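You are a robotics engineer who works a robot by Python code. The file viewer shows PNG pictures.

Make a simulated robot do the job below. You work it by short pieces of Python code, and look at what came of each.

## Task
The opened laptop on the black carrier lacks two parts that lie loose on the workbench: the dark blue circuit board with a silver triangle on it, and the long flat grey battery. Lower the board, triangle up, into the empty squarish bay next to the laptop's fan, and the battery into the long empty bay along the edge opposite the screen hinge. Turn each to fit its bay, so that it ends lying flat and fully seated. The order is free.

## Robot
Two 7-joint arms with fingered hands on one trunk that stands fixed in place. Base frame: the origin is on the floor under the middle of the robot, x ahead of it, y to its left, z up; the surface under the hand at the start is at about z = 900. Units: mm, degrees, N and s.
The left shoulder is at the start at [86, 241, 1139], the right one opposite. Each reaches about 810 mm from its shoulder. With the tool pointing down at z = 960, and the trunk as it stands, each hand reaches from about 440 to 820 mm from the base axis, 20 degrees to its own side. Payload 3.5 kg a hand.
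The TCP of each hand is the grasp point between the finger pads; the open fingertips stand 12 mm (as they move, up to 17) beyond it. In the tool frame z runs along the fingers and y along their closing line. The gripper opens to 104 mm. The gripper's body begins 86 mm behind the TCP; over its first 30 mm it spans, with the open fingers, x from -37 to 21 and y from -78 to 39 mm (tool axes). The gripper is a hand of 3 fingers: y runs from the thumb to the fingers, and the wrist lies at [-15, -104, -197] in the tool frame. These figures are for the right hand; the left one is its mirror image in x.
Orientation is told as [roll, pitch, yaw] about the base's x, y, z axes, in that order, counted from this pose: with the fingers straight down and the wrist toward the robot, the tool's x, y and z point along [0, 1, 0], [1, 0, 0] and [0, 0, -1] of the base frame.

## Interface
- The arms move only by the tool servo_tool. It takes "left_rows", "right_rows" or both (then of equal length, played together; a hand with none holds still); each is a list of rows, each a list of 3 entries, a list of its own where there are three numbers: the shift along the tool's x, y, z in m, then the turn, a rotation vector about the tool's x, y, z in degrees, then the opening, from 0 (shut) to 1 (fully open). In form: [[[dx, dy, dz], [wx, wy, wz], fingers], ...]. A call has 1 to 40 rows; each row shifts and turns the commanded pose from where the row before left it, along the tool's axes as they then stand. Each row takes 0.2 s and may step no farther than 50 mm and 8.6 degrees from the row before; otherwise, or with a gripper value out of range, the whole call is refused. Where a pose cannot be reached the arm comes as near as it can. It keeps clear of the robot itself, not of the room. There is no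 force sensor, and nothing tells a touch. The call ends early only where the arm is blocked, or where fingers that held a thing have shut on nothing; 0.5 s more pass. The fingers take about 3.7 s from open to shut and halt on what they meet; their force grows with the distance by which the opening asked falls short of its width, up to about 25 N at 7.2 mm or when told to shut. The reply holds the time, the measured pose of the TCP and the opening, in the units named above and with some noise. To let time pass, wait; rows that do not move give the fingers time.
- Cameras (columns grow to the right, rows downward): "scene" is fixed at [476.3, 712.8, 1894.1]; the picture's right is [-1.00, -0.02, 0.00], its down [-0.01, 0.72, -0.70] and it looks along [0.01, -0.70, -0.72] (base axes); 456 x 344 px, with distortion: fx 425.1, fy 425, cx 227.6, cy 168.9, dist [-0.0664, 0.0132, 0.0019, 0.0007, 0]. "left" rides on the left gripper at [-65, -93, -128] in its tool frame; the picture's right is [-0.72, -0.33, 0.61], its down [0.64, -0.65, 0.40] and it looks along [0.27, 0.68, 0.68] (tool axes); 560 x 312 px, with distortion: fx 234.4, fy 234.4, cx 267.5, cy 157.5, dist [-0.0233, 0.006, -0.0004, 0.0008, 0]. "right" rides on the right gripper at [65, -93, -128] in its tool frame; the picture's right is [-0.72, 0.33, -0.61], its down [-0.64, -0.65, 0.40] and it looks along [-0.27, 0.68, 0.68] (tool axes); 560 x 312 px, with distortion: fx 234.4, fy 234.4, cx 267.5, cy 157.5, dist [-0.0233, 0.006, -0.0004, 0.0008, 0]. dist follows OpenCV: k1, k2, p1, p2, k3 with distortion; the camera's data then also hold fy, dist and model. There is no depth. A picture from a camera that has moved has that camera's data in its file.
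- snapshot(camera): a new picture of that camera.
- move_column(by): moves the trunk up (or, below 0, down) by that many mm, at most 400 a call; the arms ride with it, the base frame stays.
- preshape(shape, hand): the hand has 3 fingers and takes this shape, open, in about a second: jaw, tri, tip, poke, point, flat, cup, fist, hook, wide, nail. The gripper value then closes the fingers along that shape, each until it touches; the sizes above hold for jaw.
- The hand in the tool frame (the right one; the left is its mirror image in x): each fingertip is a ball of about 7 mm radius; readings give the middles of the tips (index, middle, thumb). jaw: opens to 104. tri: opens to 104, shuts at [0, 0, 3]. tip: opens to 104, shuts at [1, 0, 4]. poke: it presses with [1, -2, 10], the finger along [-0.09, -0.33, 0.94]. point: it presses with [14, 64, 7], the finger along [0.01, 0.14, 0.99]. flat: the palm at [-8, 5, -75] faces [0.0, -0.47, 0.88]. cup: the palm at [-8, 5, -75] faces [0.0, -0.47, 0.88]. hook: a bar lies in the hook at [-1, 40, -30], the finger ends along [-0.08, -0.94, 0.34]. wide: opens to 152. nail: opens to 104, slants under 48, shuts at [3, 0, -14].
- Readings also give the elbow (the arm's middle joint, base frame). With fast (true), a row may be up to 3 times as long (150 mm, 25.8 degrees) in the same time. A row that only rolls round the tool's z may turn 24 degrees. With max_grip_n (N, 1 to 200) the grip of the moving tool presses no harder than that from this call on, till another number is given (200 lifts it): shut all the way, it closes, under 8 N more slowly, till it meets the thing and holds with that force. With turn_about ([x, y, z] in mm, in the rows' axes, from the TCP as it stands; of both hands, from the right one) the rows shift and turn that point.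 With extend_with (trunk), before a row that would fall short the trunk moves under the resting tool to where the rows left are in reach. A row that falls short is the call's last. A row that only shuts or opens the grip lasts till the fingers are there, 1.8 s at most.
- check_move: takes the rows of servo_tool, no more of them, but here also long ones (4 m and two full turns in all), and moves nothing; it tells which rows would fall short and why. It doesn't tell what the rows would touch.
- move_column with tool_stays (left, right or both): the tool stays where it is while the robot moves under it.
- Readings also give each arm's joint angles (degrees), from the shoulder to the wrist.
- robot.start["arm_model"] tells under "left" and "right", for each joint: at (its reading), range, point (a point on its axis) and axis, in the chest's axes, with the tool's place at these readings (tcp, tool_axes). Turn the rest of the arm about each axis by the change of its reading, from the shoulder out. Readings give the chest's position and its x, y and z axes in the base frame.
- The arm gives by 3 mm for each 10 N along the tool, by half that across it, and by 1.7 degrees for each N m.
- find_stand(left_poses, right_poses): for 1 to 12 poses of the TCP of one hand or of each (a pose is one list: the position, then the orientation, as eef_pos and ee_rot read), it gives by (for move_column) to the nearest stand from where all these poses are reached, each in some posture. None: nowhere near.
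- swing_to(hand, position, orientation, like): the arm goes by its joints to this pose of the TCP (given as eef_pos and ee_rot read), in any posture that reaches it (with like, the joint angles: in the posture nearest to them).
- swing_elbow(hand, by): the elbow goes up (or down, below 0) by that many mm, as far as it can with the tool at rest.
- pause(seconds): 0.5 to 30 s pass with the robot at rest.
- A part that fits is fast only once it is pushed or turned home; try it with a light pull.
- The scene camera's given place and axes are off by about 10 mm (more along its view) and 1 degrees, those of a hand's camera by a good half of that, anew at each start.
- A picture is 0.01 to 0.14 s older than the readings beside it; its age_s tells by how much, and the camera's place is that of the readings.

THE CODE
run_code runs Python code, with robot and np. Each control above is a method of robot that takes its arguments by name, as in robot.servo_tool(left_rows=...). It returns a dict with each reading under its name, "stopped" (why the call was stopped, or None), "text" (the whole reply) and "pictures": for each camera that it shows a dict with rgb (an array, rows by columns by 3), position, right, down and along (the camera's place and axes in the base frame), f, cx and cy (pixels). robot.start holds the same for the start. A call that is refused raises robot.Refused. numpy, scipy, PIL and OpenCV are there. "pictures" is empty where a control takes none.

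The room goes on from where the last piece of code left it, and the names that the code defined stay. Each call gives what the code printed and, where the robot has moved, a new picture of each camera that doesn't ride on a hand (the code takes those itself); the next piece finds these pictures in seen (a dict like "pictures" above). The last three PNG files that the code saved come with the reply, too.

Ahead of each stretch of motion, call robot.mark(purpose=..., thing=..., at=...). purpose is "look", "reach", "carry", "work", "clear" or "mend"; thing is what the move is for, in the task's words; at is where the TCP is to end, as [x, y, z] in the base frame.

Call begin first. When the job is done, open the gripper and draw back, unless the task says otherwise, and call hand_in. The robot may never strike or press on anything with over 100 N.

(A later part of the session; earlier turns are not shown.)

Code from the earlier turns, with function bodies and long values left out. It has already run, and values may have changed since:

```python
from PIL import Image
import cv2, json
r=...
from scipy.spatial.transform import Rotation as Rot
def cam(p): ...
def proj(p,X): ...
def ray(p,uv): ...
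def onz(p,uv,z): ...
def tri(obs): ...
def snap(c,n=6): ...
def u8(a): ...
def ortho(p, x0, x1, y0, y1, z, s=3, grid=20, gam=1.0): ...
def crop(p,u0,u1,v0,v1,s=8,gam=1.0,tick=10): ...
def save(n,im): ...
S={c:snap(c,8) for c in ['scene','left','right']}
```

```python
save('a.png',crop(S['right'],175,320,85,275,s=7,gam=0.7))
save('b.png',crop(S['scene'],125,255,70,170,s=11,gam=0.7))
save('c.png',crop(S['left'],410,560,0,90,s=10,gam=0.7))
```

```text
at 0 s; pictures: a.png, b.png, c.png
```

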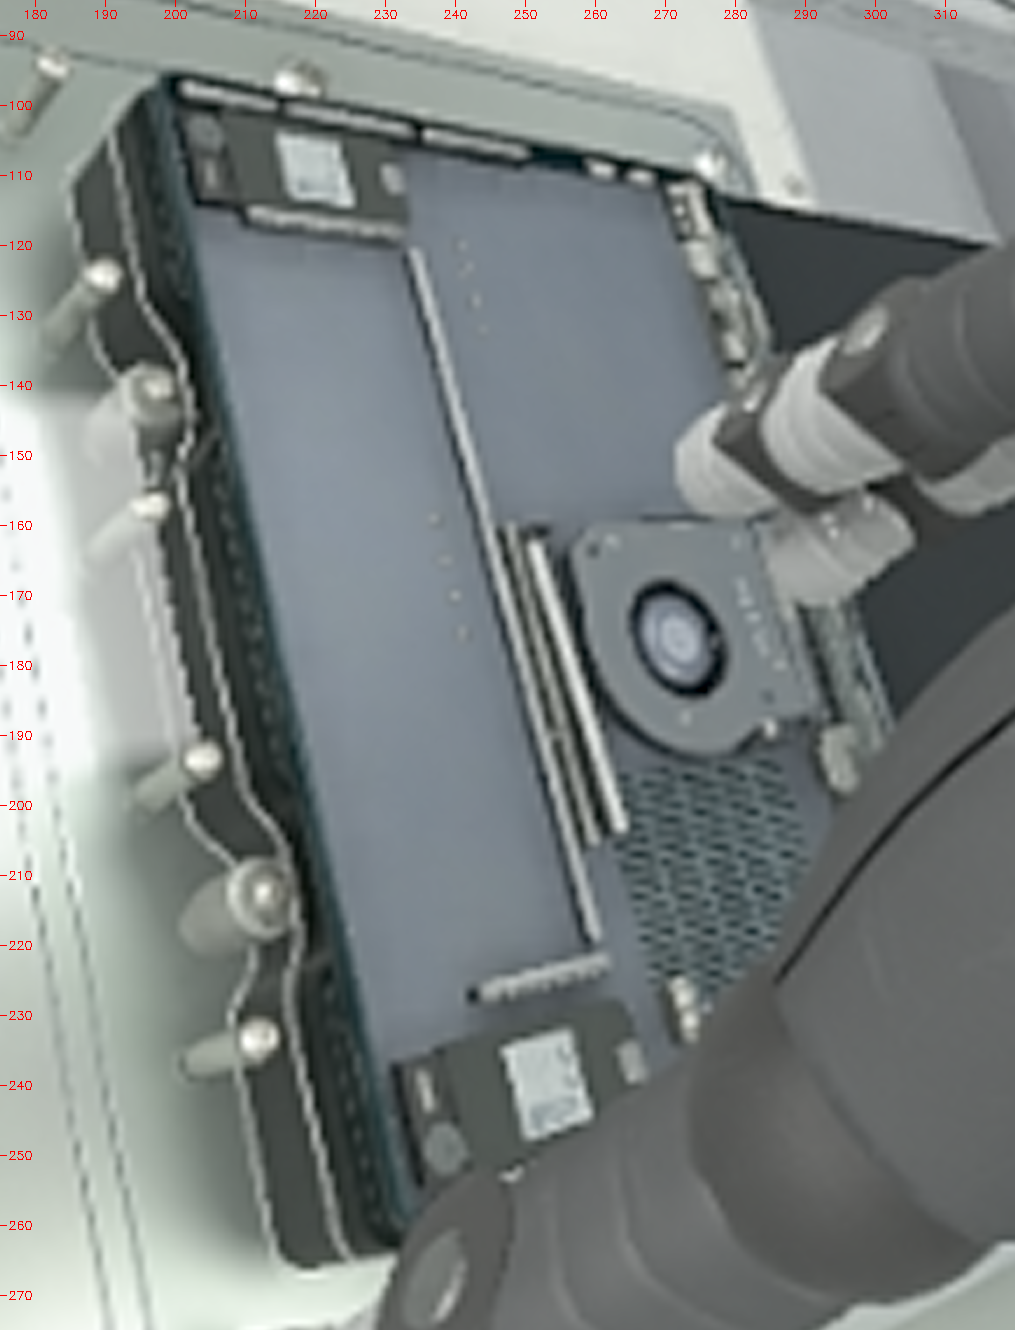

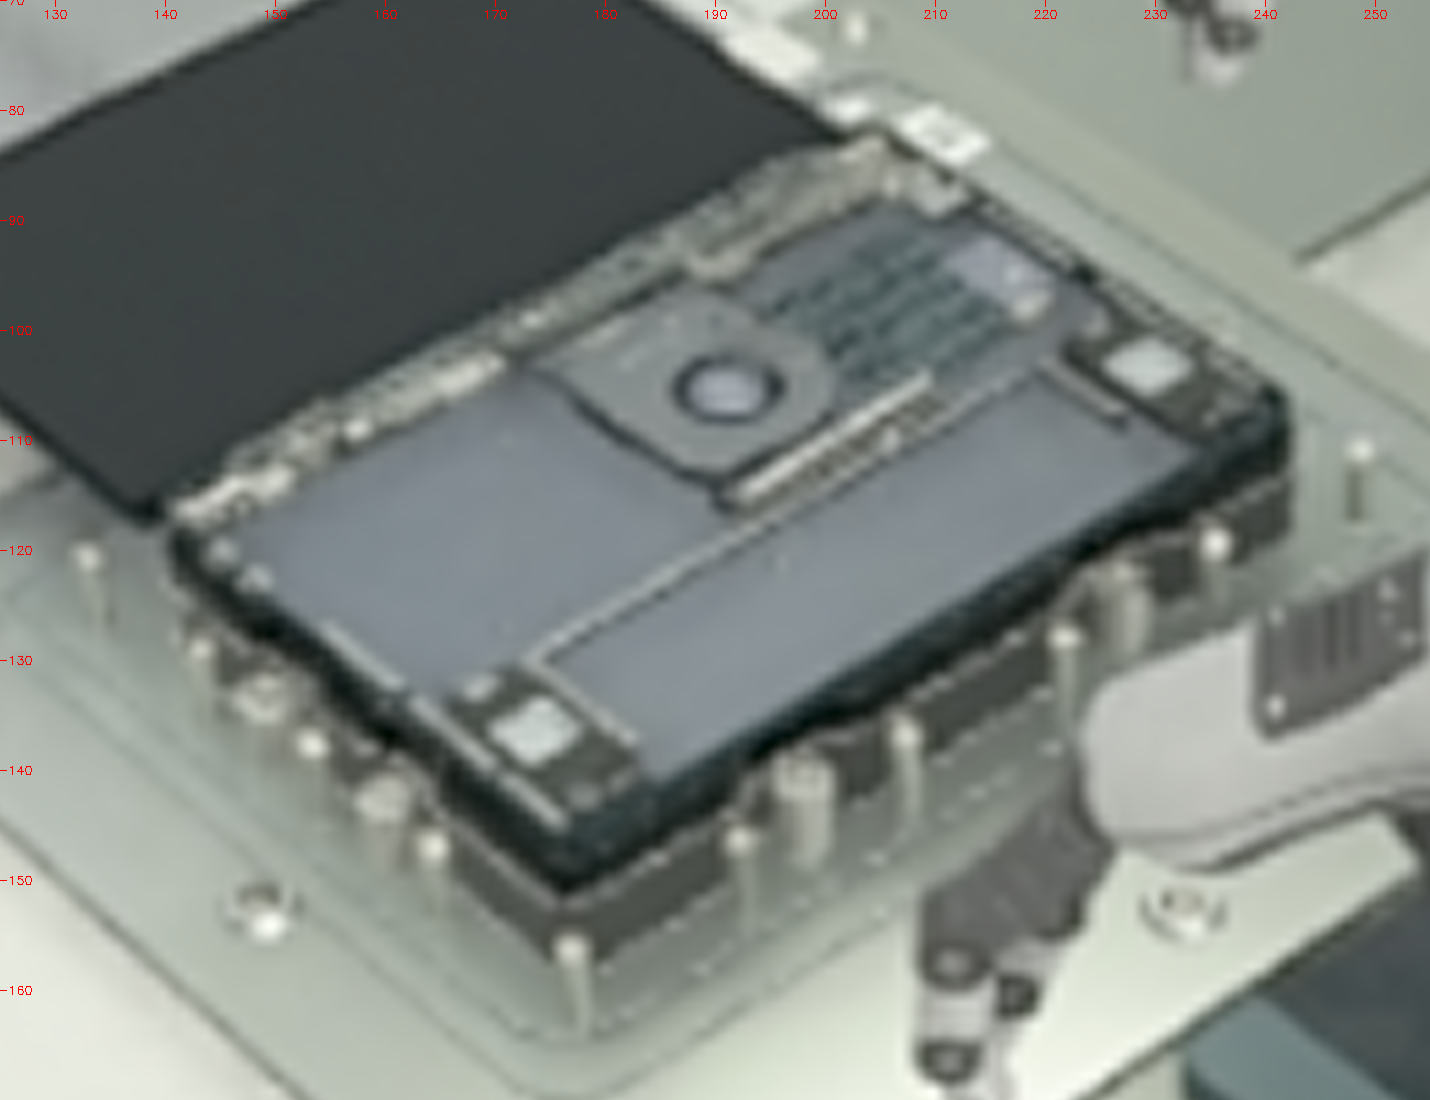

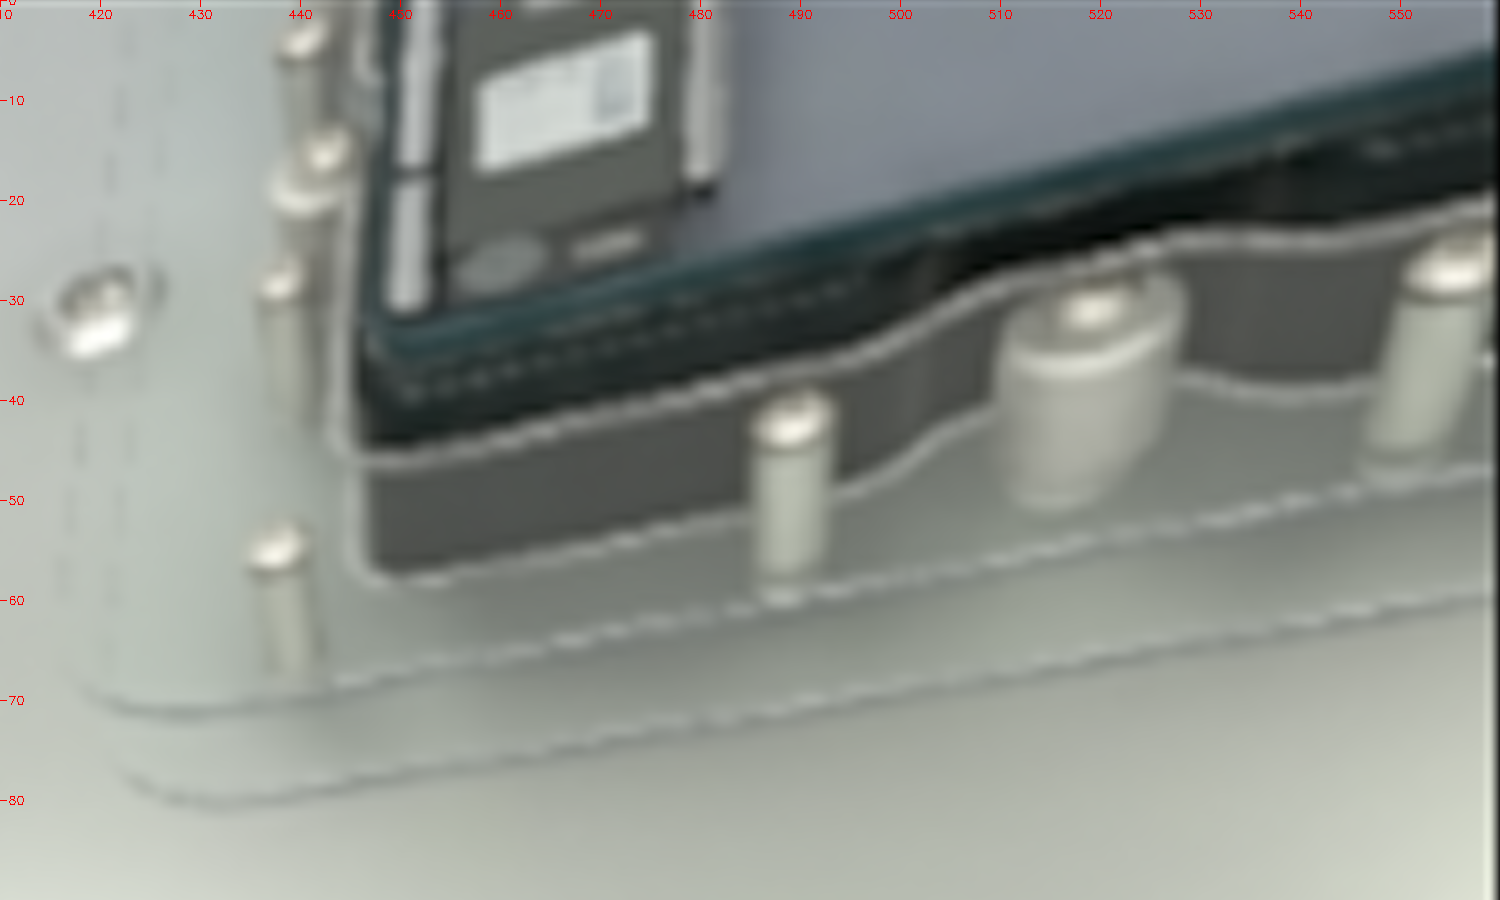

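```python
from scipy.optimize import least_squares
obs0={
 'bA':{'left':(402.7,141.5),'right':(84.8,69),'scene':(195.5,198.4)},
 'bB':{'left':(495,139.5),'right':(87.3,133.6),'scene':(224.4,178)},
 'bC':{'left':(494.7,212.2),'scene':(248.9,197.2)},
 'bD':{'left':(395.5,199.8),'scene':(219.8,219.7)},
 's1':{'left':(447.3,158.2),'right':(58.8,97.6)},
 's2':{'left':(489.7,176.9),'right':(32.3,124.4)},
 'wh':{'left':(482.6,144.9),'right':(78.6,123.7),'scene':(223.8,181.2)},
 'r1':{'left':(473.4,192.8),'right':(7.2,113.5)},
 'r2':{'left':(482,193.6),'right':(6.6,119.5)},
 'pk':{'left':(435.8,143.5),'right':(80.5,91.9)},
 'p1':{'left':(437.7,54.8),'right':(182.4,94.2),'scene':(176.9,156.2)},
 'p2':{'left':(489.2,42),'right':(189.7,124),'scene':(192.3,146.2)},
 'p3':{'left':(555.3,26.5),'right':(196.3,157.1),'scene':(207.3,136.7)},
 'lab1':{'left':(466.4,10.3),'right':(220,109.2),'scene':(173.6,136.3)},
 'lab2':{'right':(253.2,239.8),'scene':(229.4,103.2)},
 'fan':{'right':(271.7,176.2),'scene':(191.1,105.5)},
 'p4':{'right':(203.9,193.4),'scene':(221.8,127.8)},
 'p5':{'right':(211.9,233.4),'scene':(235.5,119.1)},
}
def adj(p,d):
    R,C,K,ds=cam(p); q=dict(p); R2=Rot.from_rotvec(np.radians(d[3:])).as_matrix()@R
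    q['right'],q['down'],q['along']=R2; q['position']=C+R.T@d[:3]; return q
names=list(obs0); cs=['left','right','scene']
X0=np.array([tri([(S[c],uv) for c,uv in obs0[n].items()])[0] for n in names])
def res(x):
    P={c:adj(S[c],x[6*i:6*i+6]) for i,c in enumerate(cs)}; X=x[18:].reshape(-1,3); r=[]
    for n,Xi in zip(names,X):
        for c,uv in obs0[n].items(): r+=list((proj(P[c],Xi)-uv)/0.3)
    r+=list(x[:12]/np.array([3.5,3.5,5,.4,.4,.4]*2)); r+=list(x[12:18]/np.array([7,7,12,.8,.8,.8]))
    zb=X[:4,2]; r+=list((zb-zb.mean())/0.2)
    return np.array(r)
o=least_squares(res,np.r_[np.zeros(18),X0.ravel()])
np.set_printoptions(precision=2,suppress=True,linewidth=160)
print(o.cost,o.x[:18].reshape(3,6))
for n,X in zip(names,o.x[18:].reshape(-1,3)): print(n,X)
P0={c:adj(S[c],o.x[6*i:6*i+6]) for i,c in enumerate(cs)}
print(robot.check_move(right_rows=[[[0,0,0],[0,0,0],1]]))
for ps in [[[685,57,908,0,0,-12]],[[505,-105,912,0,0,-14]],[[505,-105,912,0,0,-135]],[[505,-105,912,0,0,45]],[[700,-385,965,0,0,45]],[[700,-385,965,0,0,-14]],[[585,-370,965,0,0,-45]]]:
    try: print(ps,robot.find_stand(right_poses=ps)['text'])
    except Exception as e: print(e)
```

```text
8.10833516324705 [[ 0.69 -0.06  1.13  0.25 -0.05 -0.18]
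 [ 0.55 -0.13 -2.63  0.11 -0.38  0.31]
 [-1.73  2.34  1.25  1.21  0.33  0.29]]
bA [596.32 -92.09 897.52]
bB [ 510.47 -176.67  897.4 ]
bC [ 435.15 -100.09  897.47]
bD [520.39 -16.06 897.44]
s1 [ 525.9  -115.26  902.54]
s2 [ 472.47 -130.03  902.79]
wh [ 512.77 -159.84  901.09]
r1 [ 467.44 -101.49  898.43]
r2 [ 460.9  -107.78  898.52]
pk [ 555.73 -122.24  901.9 ]
p1 [ 663.08 -228.09  938.89]
p2 [ 618.61 -275.21  939.39]
p3 [ 572.83 -321.26  939.15]
lab1 [ 679.29 -297.29  960.07]
lab2 [ 502.72 -474.32  959.82]
fan [ 636.45 -458.29  959.84]
p4 [ 526.61 -367.56  939.05]
p5 [ 480.34 -413.47  938.92]
{'stopped': None, 'text': 'every row is in reach\nright fingertips at the last pose, as now bent (base frame): [[486.0, -358.0, 1155.0], [487.0, -375.0, 1154.0], [369.0, -364.0, 1156.0]]', 'every row is in reach': '', 'right fingertips at the last pose, as now bent (base frame)': [[486.0, -358.0, 1155.0], [487.0, -375.0, 1154.0], [369.0, -364.0, 1156.0]], 'pictures': {}}
[[685, 57, 908, 0, 0, -12]] by: None
[[505, -105, 912, 0, 0, -14]] by: 0.0
[[505, -105, 912, 0, 0, -135]] by: -200.0
[[505, -105, 912, 0, 0, 45]] by: 0.0
[[700, -385, 965, 0, 0, 45]] by: None
[[700, -385, 965, 0, 0, -14]] by: -100.0
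[[585, -370, 965, 0, 0, -45]] by: 0.0
at 0 s; pictures: scene
```

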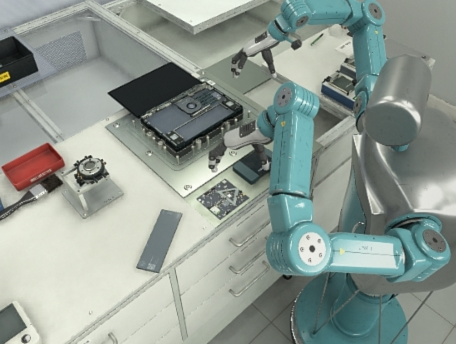

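```python
def ortho2(p,c,ang,w,h,z,s=5,grid=10,gam=1.0):
    # picture: up = direction ang (a), left = b ; centred on c
    a=np.array([np.cos(np.radians(ang)),np.sin(np.radians(ang))]); b=np.array([-a[1],a[0]])
    As=h/2-(np.arange(int(h*s))+.5)/s; Bs=w/2-(np.arange(int(w*s))+.5)/s
    AA,BB=np.meshgrid(As,Bs,indexing='ij')
    XY=np.array(c[:2])+AA[...,None]*a+BB[...,None]*b
    uv=proj(p,np.concatenate([XY,np.full_like(AA,z)[...,None]],-1)).astype(np.float32)
    im=cv2.remap(p['rgb'].astype(np.float32),uv[...,0],uv[...,1],cv2.INTER_CUBIC)
    if grid is None: return im
    im=u8(255*(np.clip(im,0,255)/255)**gam).copy()
    if grid:
        for A in np.arange(-(h/2//grid)*grid,h/2,grid):
            r=int((h/2-A)*s); cv2.putText(im,str(int(A)),(2,r+4),0,.4,(255,255,0),1)
            for B in np.arange(-(w/2//grid)*grid,w/2,grid):
                cv2.drawMarker(im,(int((w/2-B)*s),r),(255,0,0),cv2.MARKER_CROSS,3,1)
        for B in np.arange(-(w/2//grid)*grid,w/2,grid):
            cv2.putText(im,str(int(B)),(int((w/2-B)*s)-12,12),0,.4,(255,255,0),1)
    return im
save('a.png',ortho2(P0['right'],(630,-425),-45,330,230,959,s=4.5,gam=.7))
save('b.png',ortho2(P0['scene'],(630,-425),-45,330,230,959,s=4.5,gam=.7))
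save('c.png',np.vstack([ortho2(P0[c],(688,55),-12,240,90,902,s=5) for c in cs]))
def fs(h,ps):
    return robot.find_stand(**{h+'_poses':ps})['by']
for d in [0,10,20,30,40,50,60,70]:
    x,y=688-d*np.sin(np.radians(12)),55-d*np.cos(np.radians(12))
    print(d,[fs('right',[[float(x),float(y),908,r,0,-12]]) for r in [0,5,10,15,20]])
print('left',fs('left',[[688,55,908,0,0,-12]]),[fs('left',[[590+d*.707,-380+d*.707,965,r,0,-45]]) for d in [0,30,60] for r in [0,-15,-30]])
```

```text
0 [None, None, -200.0, -200.0, -200.0]
10 [None, -200.0, -200.0, -200.0, -200.0]
20 [-200.0, -200.0, -200.0, -200.0, -200.0]
30 [-200.0, -200.0, -200.0, -200.0, -200.0]
40 [-200.0, -200.0, -200.0, -200.0, -200.0]
50 [-200.0, -200.0, -200.0, -200.0, -200.0]
60 [-200.0, -200.0, -200.0, -200.0, -100.0]
70 [-200.0, -200.0, -200.0, -200.0, -100.0]
left -200.0 [None, None, None, None, None, None, None, None, None]
at 0 s; pictures: scene, a.png, b.png, c.png
```

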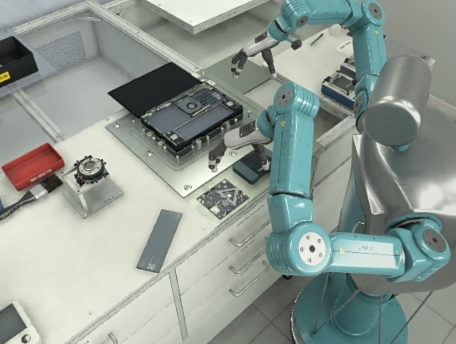

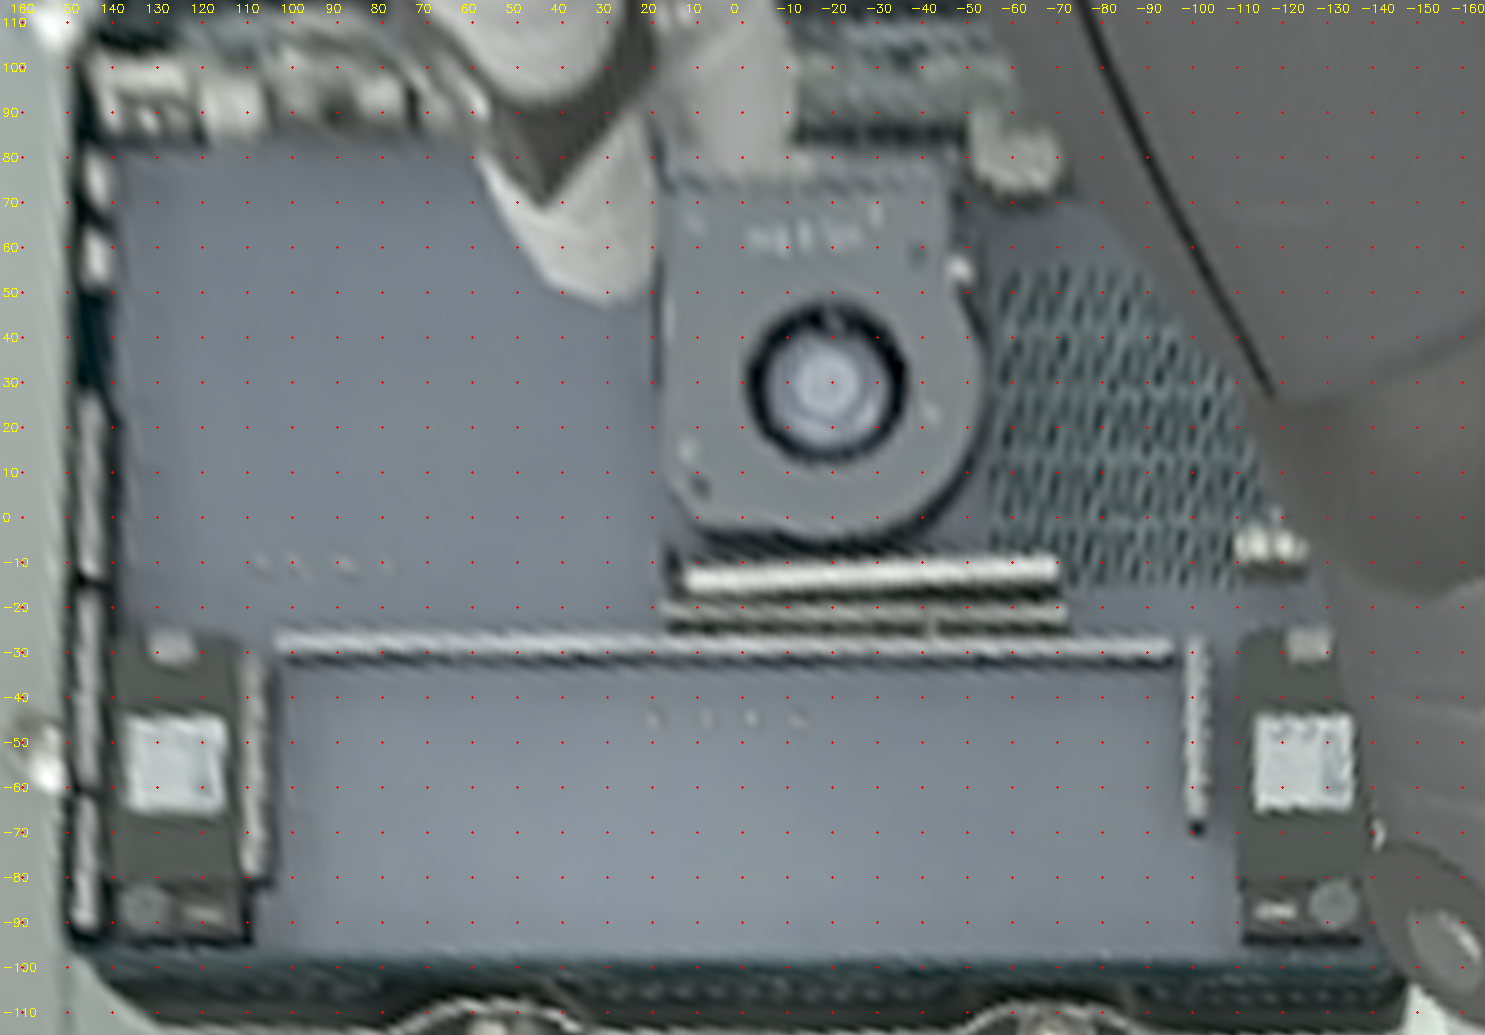

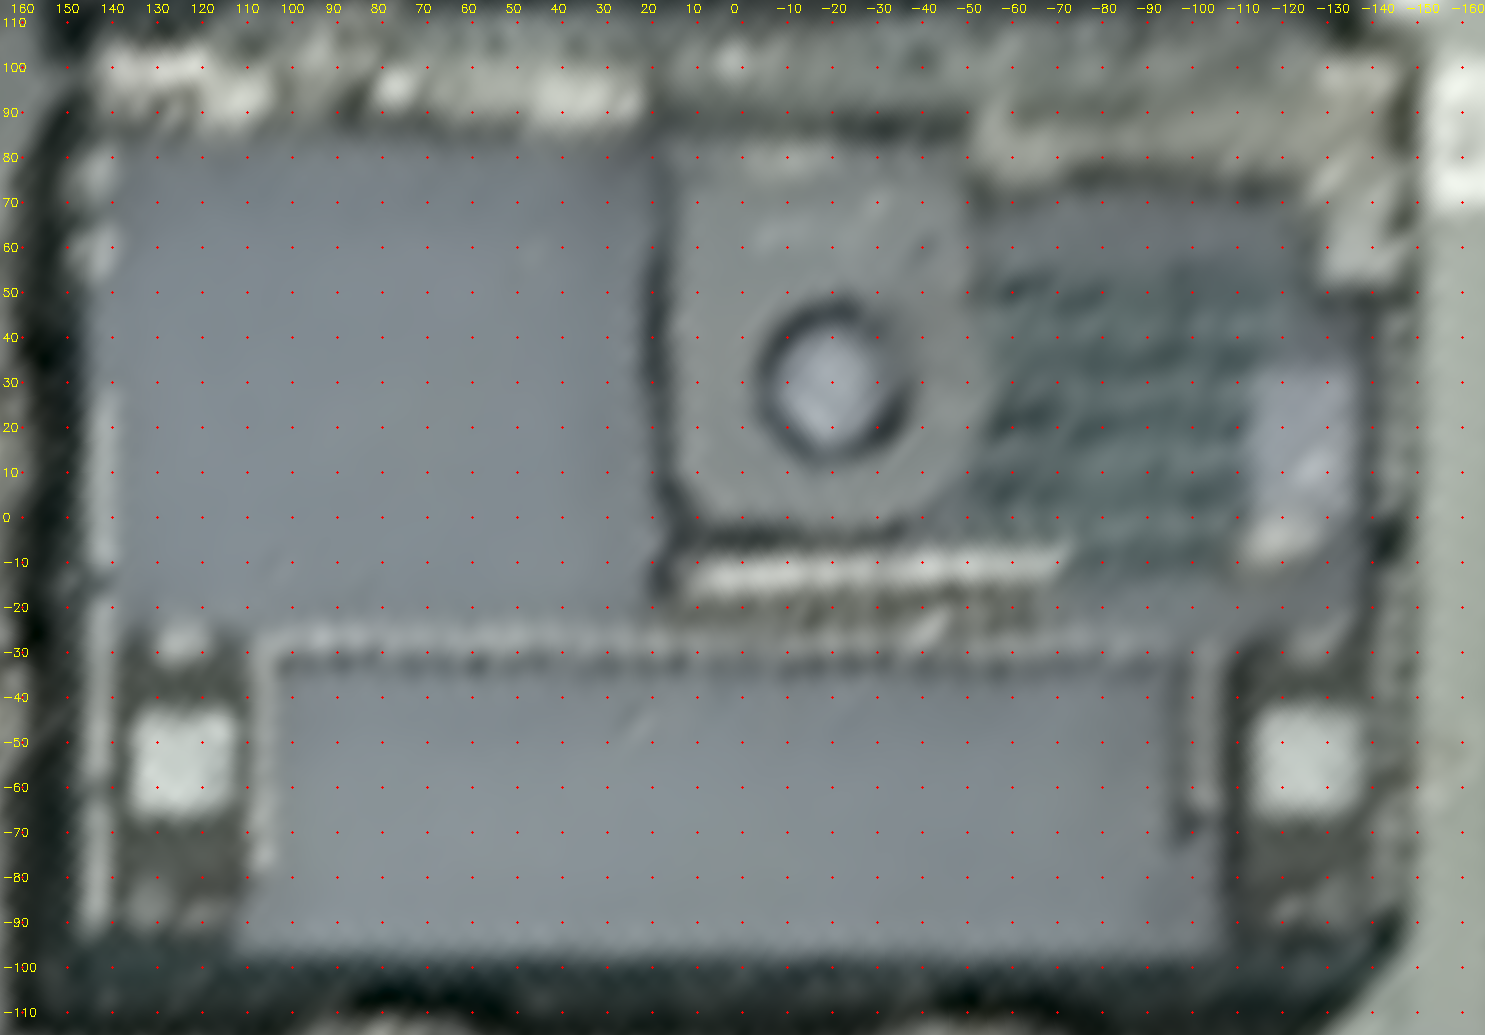

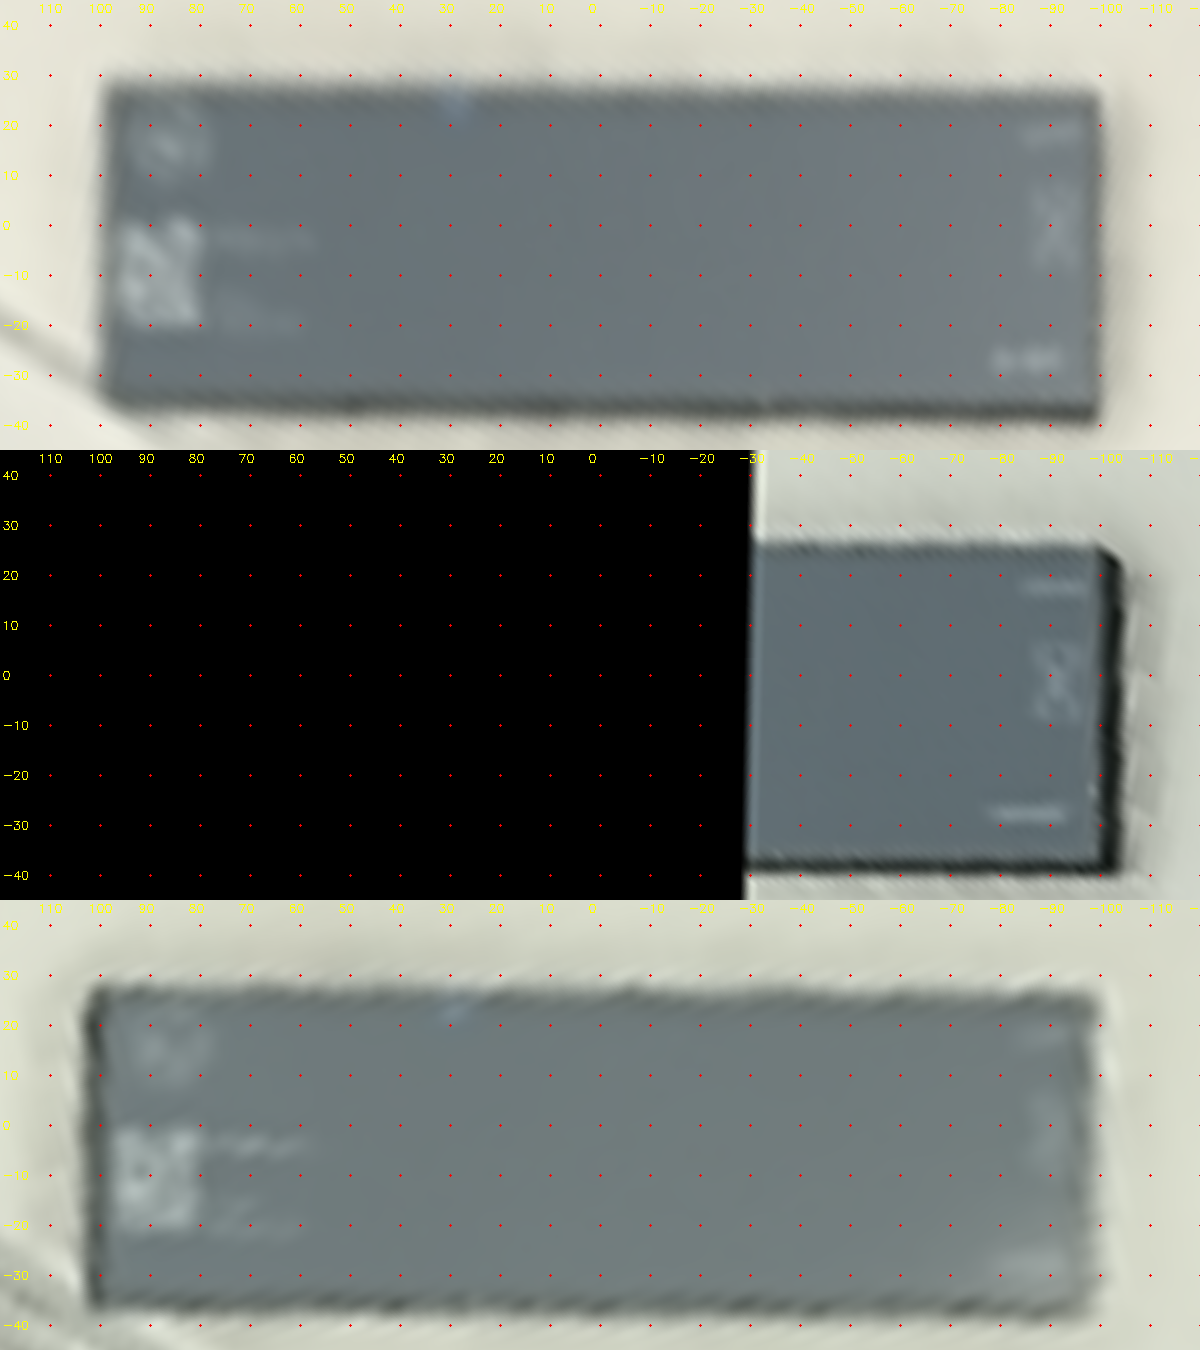

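```python
import time
t=time.time()
print([ (d,fs('right',[[683-d*.218,56-d*.976,907,0,0,-12.6]])) for d in [0,3,6,10,15]])
print(fs('right',[[680,42,907,0,0,-12.6],[505,-105,912,0,0,-10],[688,-402,965,0,0,-10],[587,-378,965,0,0,-45],[500,-123,912,0,0,-75],[688,-410,965,0,0,-75]]))
print(fs('right',[[688,-410,965,0,0,-75]]),fs('right',[[500,-123,912,0,0,-75]]))
# boundary of reach -> shoulder place
W=[]
for az,el in [(0,0),(30,0),(-30,0),(0,-20),(0,15),(25,15),(-25,-15)]:
    d=np.array([np.cos(np.radians(az))*np.cos(np.radians(el)),np.sin(np.radians(az))*np.cos(np.radians(el)),np.sin(np.radians(el))])
    lo,hi=480,760; last=None
    for i in range(7):
        m=(lo+hi)/2; w=np.array([130,-241,950])+m*d
        b=fs('right',[[float(w[0]+104),float(w[1]+15),float(w[2]-197),0,0,0]])
        if b is None: hi=m
        else: lo=m; last=b
    W.append(np.array([130,-241,950])+lo*d); print(az,el,lo,last,W[-1])
print(time.time()-t)
save('a.png',crop(S['right'],260,350,105,185,s=10)); save('b.png',crop(S['right'],200,290,235,312,s=10)); save('c.png',crop(S['scene'],200,290,130,185,s=12))
```

```text
[(0, None), (3, None), (6, None), (10, None), (15, None)]
None
-200.0 0.0
0 0 593.75 -200.0 [ 723.75 -241.    950.  ]
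30 0 541.25 -100.0 [598.74  29.62 950.  ]
-30 0 587.1875 -200.0 [ 638.52 -534.59  950.  ]
0 -20 595.9375 -200.0 [ 690.   -241.    746.18]
0 15 587.1875 -200.0 [ 697.18 -241.   1101.98]
25 15 582.8125 -200.0 [ 640.21   -3.09 1100.84]
-25 -15 591.5625 -200.0 [ 647.87 -482.49  796.89]
2.4855806827545166
at 0 s; pictures: scene, a.png, b.png, c.png
```

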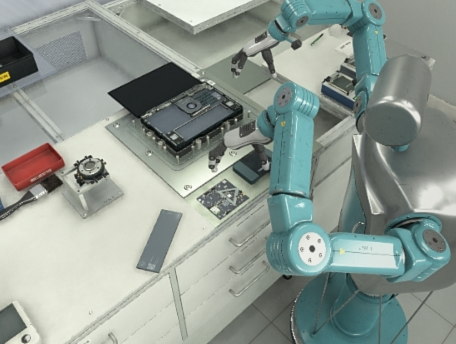

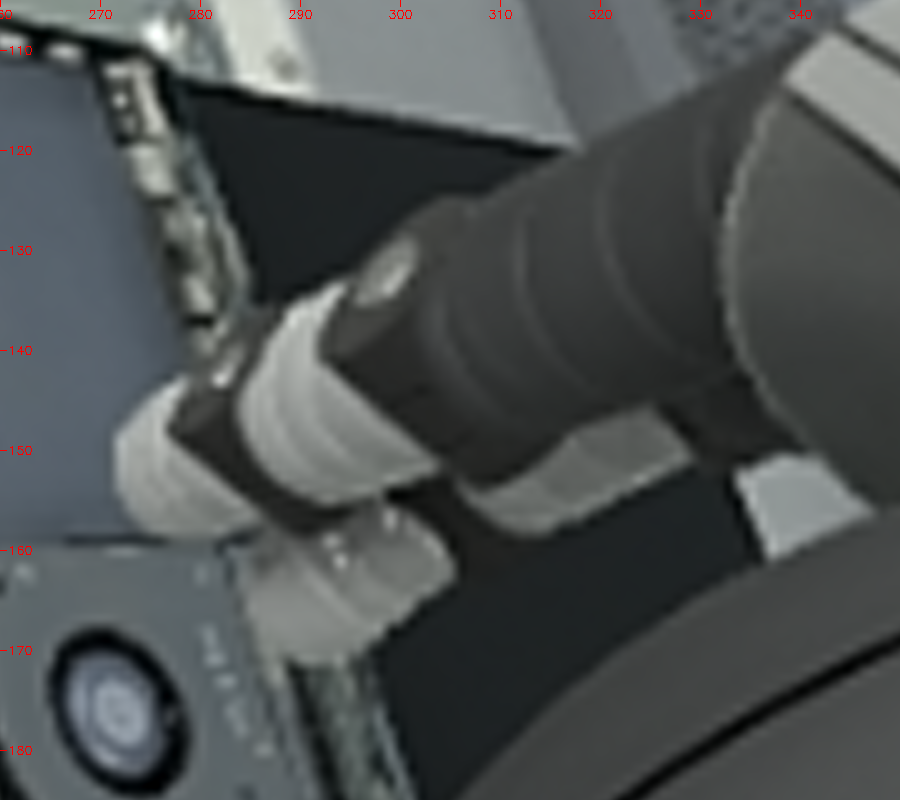

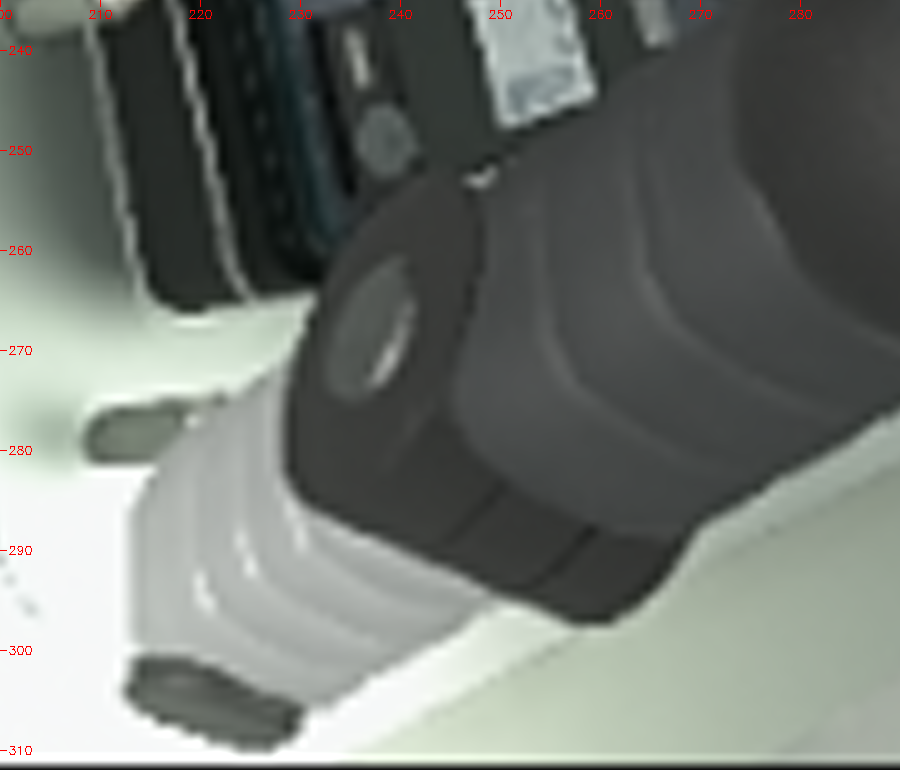

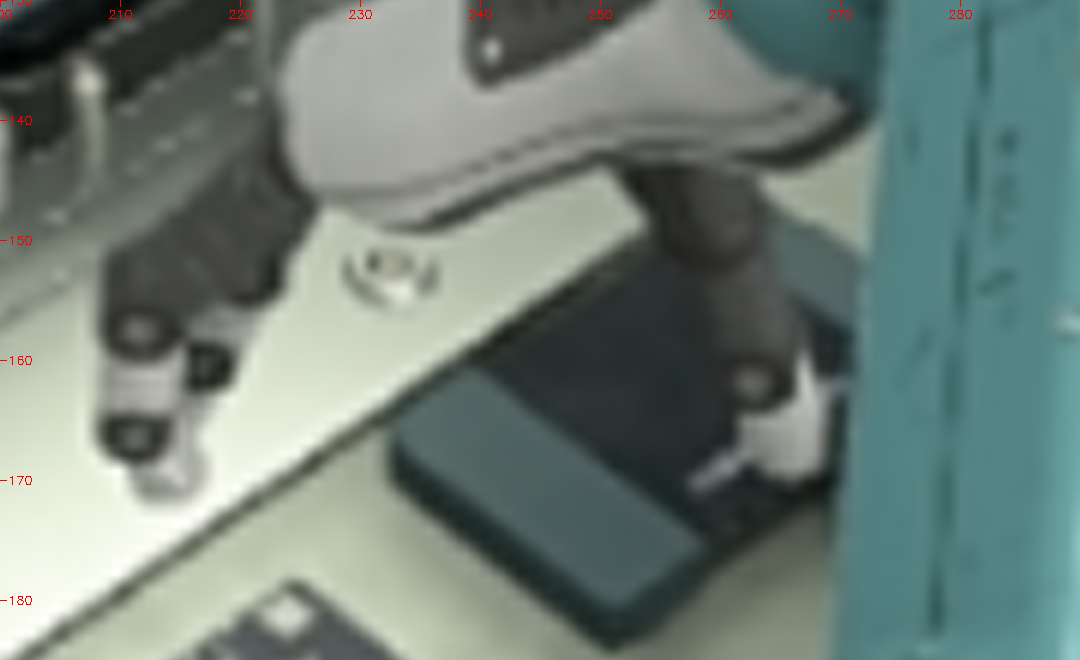

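```python
AM=robot.start['arm_model']
R0=np.array([[0,1,0],[1,0,0],[0,0,-1]],float).T
def Rtool(rpy): return Rot.from_euler('xyz',rpy,degrees=True).as_matrix()@R0
def fk(h,q,chest):
    m=AM[h]; R=np.eye(3); t=np.zeros(3); pts=[]
    for i in range(7):
        p=np.array(m['point'][i]); ax=np.array(m['axis'][i]); ax=ax/np.linalg.norm(ax)
        pts.append(R@p+t)
        Ri=Rot.from_rotvec(ax*np.radians(q[i]-m['at'][i])).as_matrix()
        t=t+R@(p-Ri@p); R=R@Ri
    Cc,Rc=chest
    return Cc+Rc@(R@np.array(m['tcp'])+t), Rc@R@np.array(m['tool_axes']).T, Cc+np.array(pts)@Rc.T
def chest_of(r): return np.array(r['chest position']),np.array(r['chest axes']).T
def chest_by(by):
    th=np.radians(10.6-by*0.049); return np.array([358.5*np.sin(th),0,1143+by]),Rot.from_euler('y',th).as_matrix()
def ik(h,pos,rpy,chest,q0,w=0.02):
    rg=np.array(AM[h]['range']); Rt=Rtool(rpy)
    def f(q):
        p,R,_=fk(h,q,chest)
        mg=np.minimum(q-rg[:,0],rg[:,1]-q)
        return np.r_[p-pos,np.degrees(Rot.from_matrix(R@Rt.T).as_rotvec())*4,w*np.maximum(0,25-mg),0.002*(q-q0)]
    o=least_squares(f,np.clip(q0,rg[:,0]+.1,rg[:,1]-.1),bounds=(rg[:,0],rg[:,1]))
    return o.x,np.linalg.norm(o.fun[:6]),fk(h,o.x,chest)[2][3]
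q0=np.array([110,10,60,50,60,-80,30.])
for by in [-100,-150,-200,-235]:
    print(by)
    for pos,yaw in [((683,56,907),-12.6),((587,-378,970),-45),((505,-105,908),-10),((688,-402,965),-10),((500,-123,908),-75),((688,-410,965),-75)]:
        q,e,el=ik('right',np.array(pos),[0,0,yaw],chest_by(by),q0); print('  ',pos,yaw,q.round(0),round(e,1),el.round(0))
```

```text
-100
   (683, 56, 907) -12.6 [108. -12. -77.  45.  49. -86.  67.] 0.0 [ 403. -150. 1058.]
   (587, -378, 970) -45 [ 135.   57. -104.  101.   70.  -94.   83.] 0.0 [ 281. -480. 1122.]
   (505, -105, 908) -10 [124.  33. -95. 124.  69. -92. 101.] 0.0 [ 371. -380. 1120.]
   (688, -402, 965) -10 [ 92.  41. -36.  70.  46. -92.  18.] 0.0 [ 352. -427. 1007.]
   (500, -123, 908) -75 [ 146.    8. -124.  102.  110.  -93.  151.] 0.0 [ 355. -259. 1221.]
   (688, -410, 965) -75 [ 127.   30. -111.   50.   73.  -95.   89.] 0.0 [ 374. -368. 1129.]
-150
   (683, 56, 907) -12.6 [117. -11. -78.  47.  55. -90.  68.] 0.0 [ 415. -154. 1039.]
   (587, -378, 970) -45 [ 147.   56. -108.   99.   76.  -97.   80.] 0.0 [ 284. -476. 1100.]
   (505, -105, 908) -10 [136.  33. -95. 123.  79. -92.  99.] 0.0 [ 368. -380. 1111.]
   (688, -402, 965) -10 [107.  46. -49.  69.  57. -93.  22.] 0.0 [ 356. -441. 1003.]
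   (500, -123, 908) -75 [ 153.   10. -120.  102.  113.  -99.  148.] 0.0 [ 351. -269. 1192.]
   (688, -410, 965) -75 [ 139.   28. -122.   50.   83.  -95.   86.] 0.0 [ 374. -362. 1117.]
-200
   (683, 56, 907) -12.6 [128. -11. -82.  46.  65. -92.  67.] 0.0 [ 419. -153. 1028.]
   (587, -378, 970) -45 [ 151.   55. -101.   95.   78. -105.   76.] 0.0 [ 296. -471. 1061.]
   (505, -105, 908) -10 [146.  33. -93. 121.  88. -94.  96.] 0.0 [ 363. -379. 1093.]
   (688, -402, 965) -10 [123.  47. -62.  66.  65. -93.  22.] 0.0 [ 361. -443.  997.]
   (500, -123, 908) -75 [ 160.   12. -115.  100.  116. -106.  145.] 0.0 [ 349. -279. 1156.]
   (688, -410, 965) -75 [ 147.   27. -123.   46.   85.  -99.   82.] 0.0 [ 379. -354. 1089.]
-235
   (683, 56, 907) -12.6 [135. -12. -84.  43.  71. -93.  65.] 0.0 [ 417. -148. 1017.]
   (587, -378, 970) -45 [ 155.   53.  -97.   92.   78. -109.   73.] 0.0 [ 306. -465. 1035.]
   (505, -105, 908) -10 [150.  32. -88. 118.  92. -98.  94.] 0.0 [ 366. -377. 1068.]
   (688, -402, 965) -10 [133.  46. -70.  62.  71. -94.  22.] 0.0 [ 363. -438.  993.]
   (500, -123, 908) -75 [ 164.   13. -111.   98.  118. -111.  143.] 0.0 [ 348. -282. 1129.]
   (688, -410, 965) -75 [ 151.   25. -122.   41.   85. -102.   77.] 0.0 [ 386. -344. 1066.]
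at 0 s; pictures: none, as the robot has not moved
```

```python
from scipy.spatial.transform import Slerp
from scipy.interpolate import CubicSpline, PchipInterpolator
CMD={h:[np.array(robot.start[h+'_eef_pos'],float),Rtool(robot.start[h+'_ee_rot']),1.0] for h in ['left','right']}
def asR(o):
    o=np.asarray(o,float); return o if o.shape==(3,3) else Rtool(o)
def rpy(R): return Rot.from_matrix(R@R0.T).as_euler('xyz',degrees=True)
def path(h,wps,step=35,astep=6,n=None,start=None,ease=True):
    p0,Rr,g0=start or CMD[h]
    Ps=[p0]+[np.array(w[0],float) for w in wps]; Rs=[Rr]+[asR(w[1]) for w in wps]; Gs=[g0]+[w[2] for w in wps]
    L=[max(np.linalg.norm(Ps[i+1]-Ps[i])/step,np.degrees(Rot.from_matrix(Rs[i+1]@Rs[i].T).magnitude())/astep,1e-3) for i in range(len(wps))]
    s=np.r_[0,np.cumsum(L)]
    if n is None: n=max(1,int(np.ceil(s[-1]*(1.25 if ease else 1))))
    u=np.arange(1,n+1)/n
    if ease: u=0.5*u+0.5*(3*u**2-2*u**3)
    u=np.minimum(u*s[-1],s[-1])
    P=PchipInterpolator(s,np.array(Ps))(u); RR=Slerp(s,Rot.from_matrix(Rs))(u).as_matrix(); G=np.interp(u,s,Gs)
    rows=[];p,R=p0,Rr
    for pi,Ri,g in zip(P,RR,G):
        rows.append([(R.T@(pi-p)/1000).tolist(),np.degrees(Rot.from_matrix(R.T@Ri).as_rotvec()).tolist(),float(g)]); p,R=pi,Ri
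    return rows,[p,R,float(G[-1])]
lr,_=path('left',[((400,380,1230),(0,0,15),1)],n=20)
rr,_=path('right',[((560,-150,1100),(0,0,-12.6),1),((683,56,907),(0,0,-12.6),1)],n=20)
print(robot.check_move(left_rows=lr,right_rows=rr)['text'])
rr,_=path('right',[((688,-402,965),(0,0,-10),1)],n=20)
print(robot.check_move(right_rows=rr)['text'])
lr,_=path('left',[((683,56,907),(0,0,-12.6),1)],n=20)
print(robot.check_move(left_rows=lr)['text'])
```

```text
right hand would fall short: row 10, 11, 12, 13, 14, 15, 16, 17, 18, 19, 20 (row 10: joint 2 at its end (1 is at the shoulder); short by 16.0 mm and 0.0 degrees; another posture of the arm reaches the last pose; with extend_with the robot looks for a place from which the rows are in reach)
left fingertips at the last pose, as now bent (base frame): [[457.0, 389.0, 1228.0], [453.0, 406.0, 1227.0], [342.0, 364.0, 1229.0]]
right fingertips at the last pose, as now bent (base frame): [[741.0, 48.0, 904.0], [738.0, 31.0, 903.0], [625.0, 68.0, 905.0]]
every row is in reach
right fingertips at the last pose, as now bent (base frame): [[746.0, -407.0, 962.0], [744.0, -424.0, 961.0], [629.0, -393.0, 963.0]]
every row is in reach
left fingertips at the last pose, as now bent (base frame): [[737.0, 37.0, 905.0], [742.0, 53.0, 904.0], [624.0, 68.0, 906.0]]
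at 0 s; pictures: scene
```

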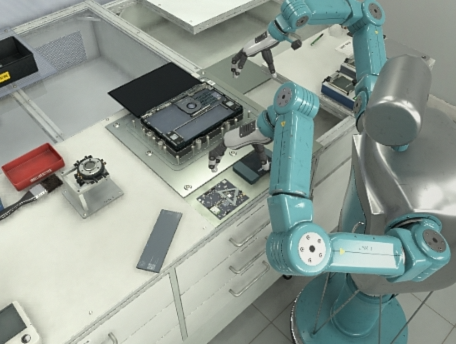

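```python
ch=chest_of(robot.start); qs=np.array(AM['right']['at'])
for qi in [[110,30,-70,90,70,-100,70],[90,50,-30,100,60,-100,40],[70,60,-10,100,60,-100,30]]:
    q,e,el=ik('right',np.array([545,-185,1140]),[0,0,-12.6],ch,np.array(qi,float),w=0.003); print(q.round(0),round(e,1),el.round(0))
    for u in [.25,.5,.75]:
        p,R,pts=fk('right',qs+(q-qs)*u,ch); print('    ',p.round(0),rpy(R).round(0),pts[3].round(0))
lr,_=path('left',[((450,290,1170),(0,0,-20),1)])
print(len(lr),robot.check_move(left_rows=lr)['text'])
```

```text
[ 120.   39.  -77.  102.   74. -102.   71.] 0.0 [ 323. -407. 1229.]
     [ 437. -409. 1118.] [ 17.   3. -13.] [  95. -541. 1177.]
     [ 481. -357. 1083.] [ 25.  10. -13.] [ 171. -531. 1118.]
     [ 523. -260. 1092.] [ 19.  11. -10.] [ 268. -483. 1139.]
[ 106.   34.  -58.  102.   62. -114.   66.] 0.0 [ 347. -388. 1179.]
     [ 436. -418. 1117.] [ 14.   2. -13.] [  99. -542. 1173.]
     [ 478. -379. 1077.] [ 20.   9. -15.] [ 175. -528. 1105.]
     [ 525. -285. 1085.] [ 15.  10. -12.] [ 276. -474. 1108.]
[ 104.   33.  -56.  102.   61. -115.   65.] 0.0 [ 350. -385. 1174.]
     [ 436. -419. 1117.] [ 13.   2. -13.] [  99. -542. 1173.]
     [ 478. -382. 1076.] [ 20.   8. -15.] [ 176. -528. 1103.]
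     [ 525. -287. 1084.] [ 15.  10. -12.] [ 278. -472. 1104.]
9 every row is in reach
left fingertips at the last pose, as now bent (base frame): [[501.0, 264.0, 1168.0], [508.0, 280.0, 1167.0], [393.0, 310.0, 1169.0]]
at 0 s; pictures: scene
```

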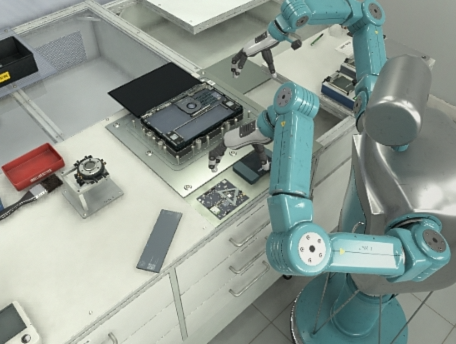

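```python
LOG=[]
def show(r,h='right'):
    print('stopped',r['stopped'],'t',r.get('time'),h,r[h+'_eef_pos'],r[h+'_ee_rot'],'w',r[h+'_gripper_width'],'tips',r[h+'_fingertips'],'\n  q',r[h+'_joint angles'],'elbow',r[h+'_elbow'],'chest',r['chest position'])
def go(h,wps,check=True,grip=None,**k):
    rows,end=path(h,wps,**k)
    if check:
        t=robot.check_move(**{h+'_rows':rows})['text']
        if 'every row is in reach' not in t: print('NOT MOVED:',t); return None
    kw={h+'_rows':rows}
    if grip: kw['max_grip_n']=grip
    r=robot.servo_tool(**kw); CMD[h]=end; show(r,h); LOG.append(r); return r
V={'L0':('left',S['left'],robot.start),'R0':('right',S['right'],robot.start),'S0':('scene',S['scene'],robot.start)}
def view(name,c,r,n=6):
    p=snap(c,n); V[name]=(c,p,r); return p
robot.mark(purpose='clear',thing='left hand out of the way to the battery',at=[450,290,1170])
r=go('left',[((450,290,1170),(0,0,-20),1)])
view('L1','left',r)
robot.mark(purpose='reach',thing='battery',at=[545,-185,1140])
r=robot.swing_to(hand='right',position=[545,-185,1140],orientation=[0,0,-12.6],like=[120,39,-77,102,74,-102,71])
show(r); CMD['right']=[np.array([545,-185,1140.]),Rtool([0,0,-12.6]),1.0]
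view('R1','right',r)
save('a.png',crop(V['L1'][1],0,560,0,312,s=2.6,tick=50)); save('b.png',crop(V['R1'][1],0,560,0,312,s=2.6,tick=50))
```

```text
stopped None t 2.3 left [447.6, 291.5, 1170.7] [-0.2, -0.1, -19.9] w 103.6 tips [[-6.5, 58.1, 3.1], [11.1, 58.7, 3.5], [0.7, -59.1, 1.7]] 
  q [118.0, 67.2, -62.1, 112.9, 96.7, -94.6, 29.1] elbow [215.3, 509.7, 1193.3] chest [66.1, -0.5, 1142.9]
stopped None t 5.8 right [546.3, -183.3, 1140.0] [0.1, 0.1, -12.8] w 103.5 tips [[6.0, 57.8, 3.1], [-10.8, 58.9, 4.4], [-0.2, -58.5, 1.7]] 
  q [117.7, 38.1, -73.8, 101.7, 72.2, -103.4, 70.3] elbow [324.8, -403.5, 1221.2] chest [66.2, -0.4, 1142.9]
at 6 s; pictures: scene, a.png, b.png
```

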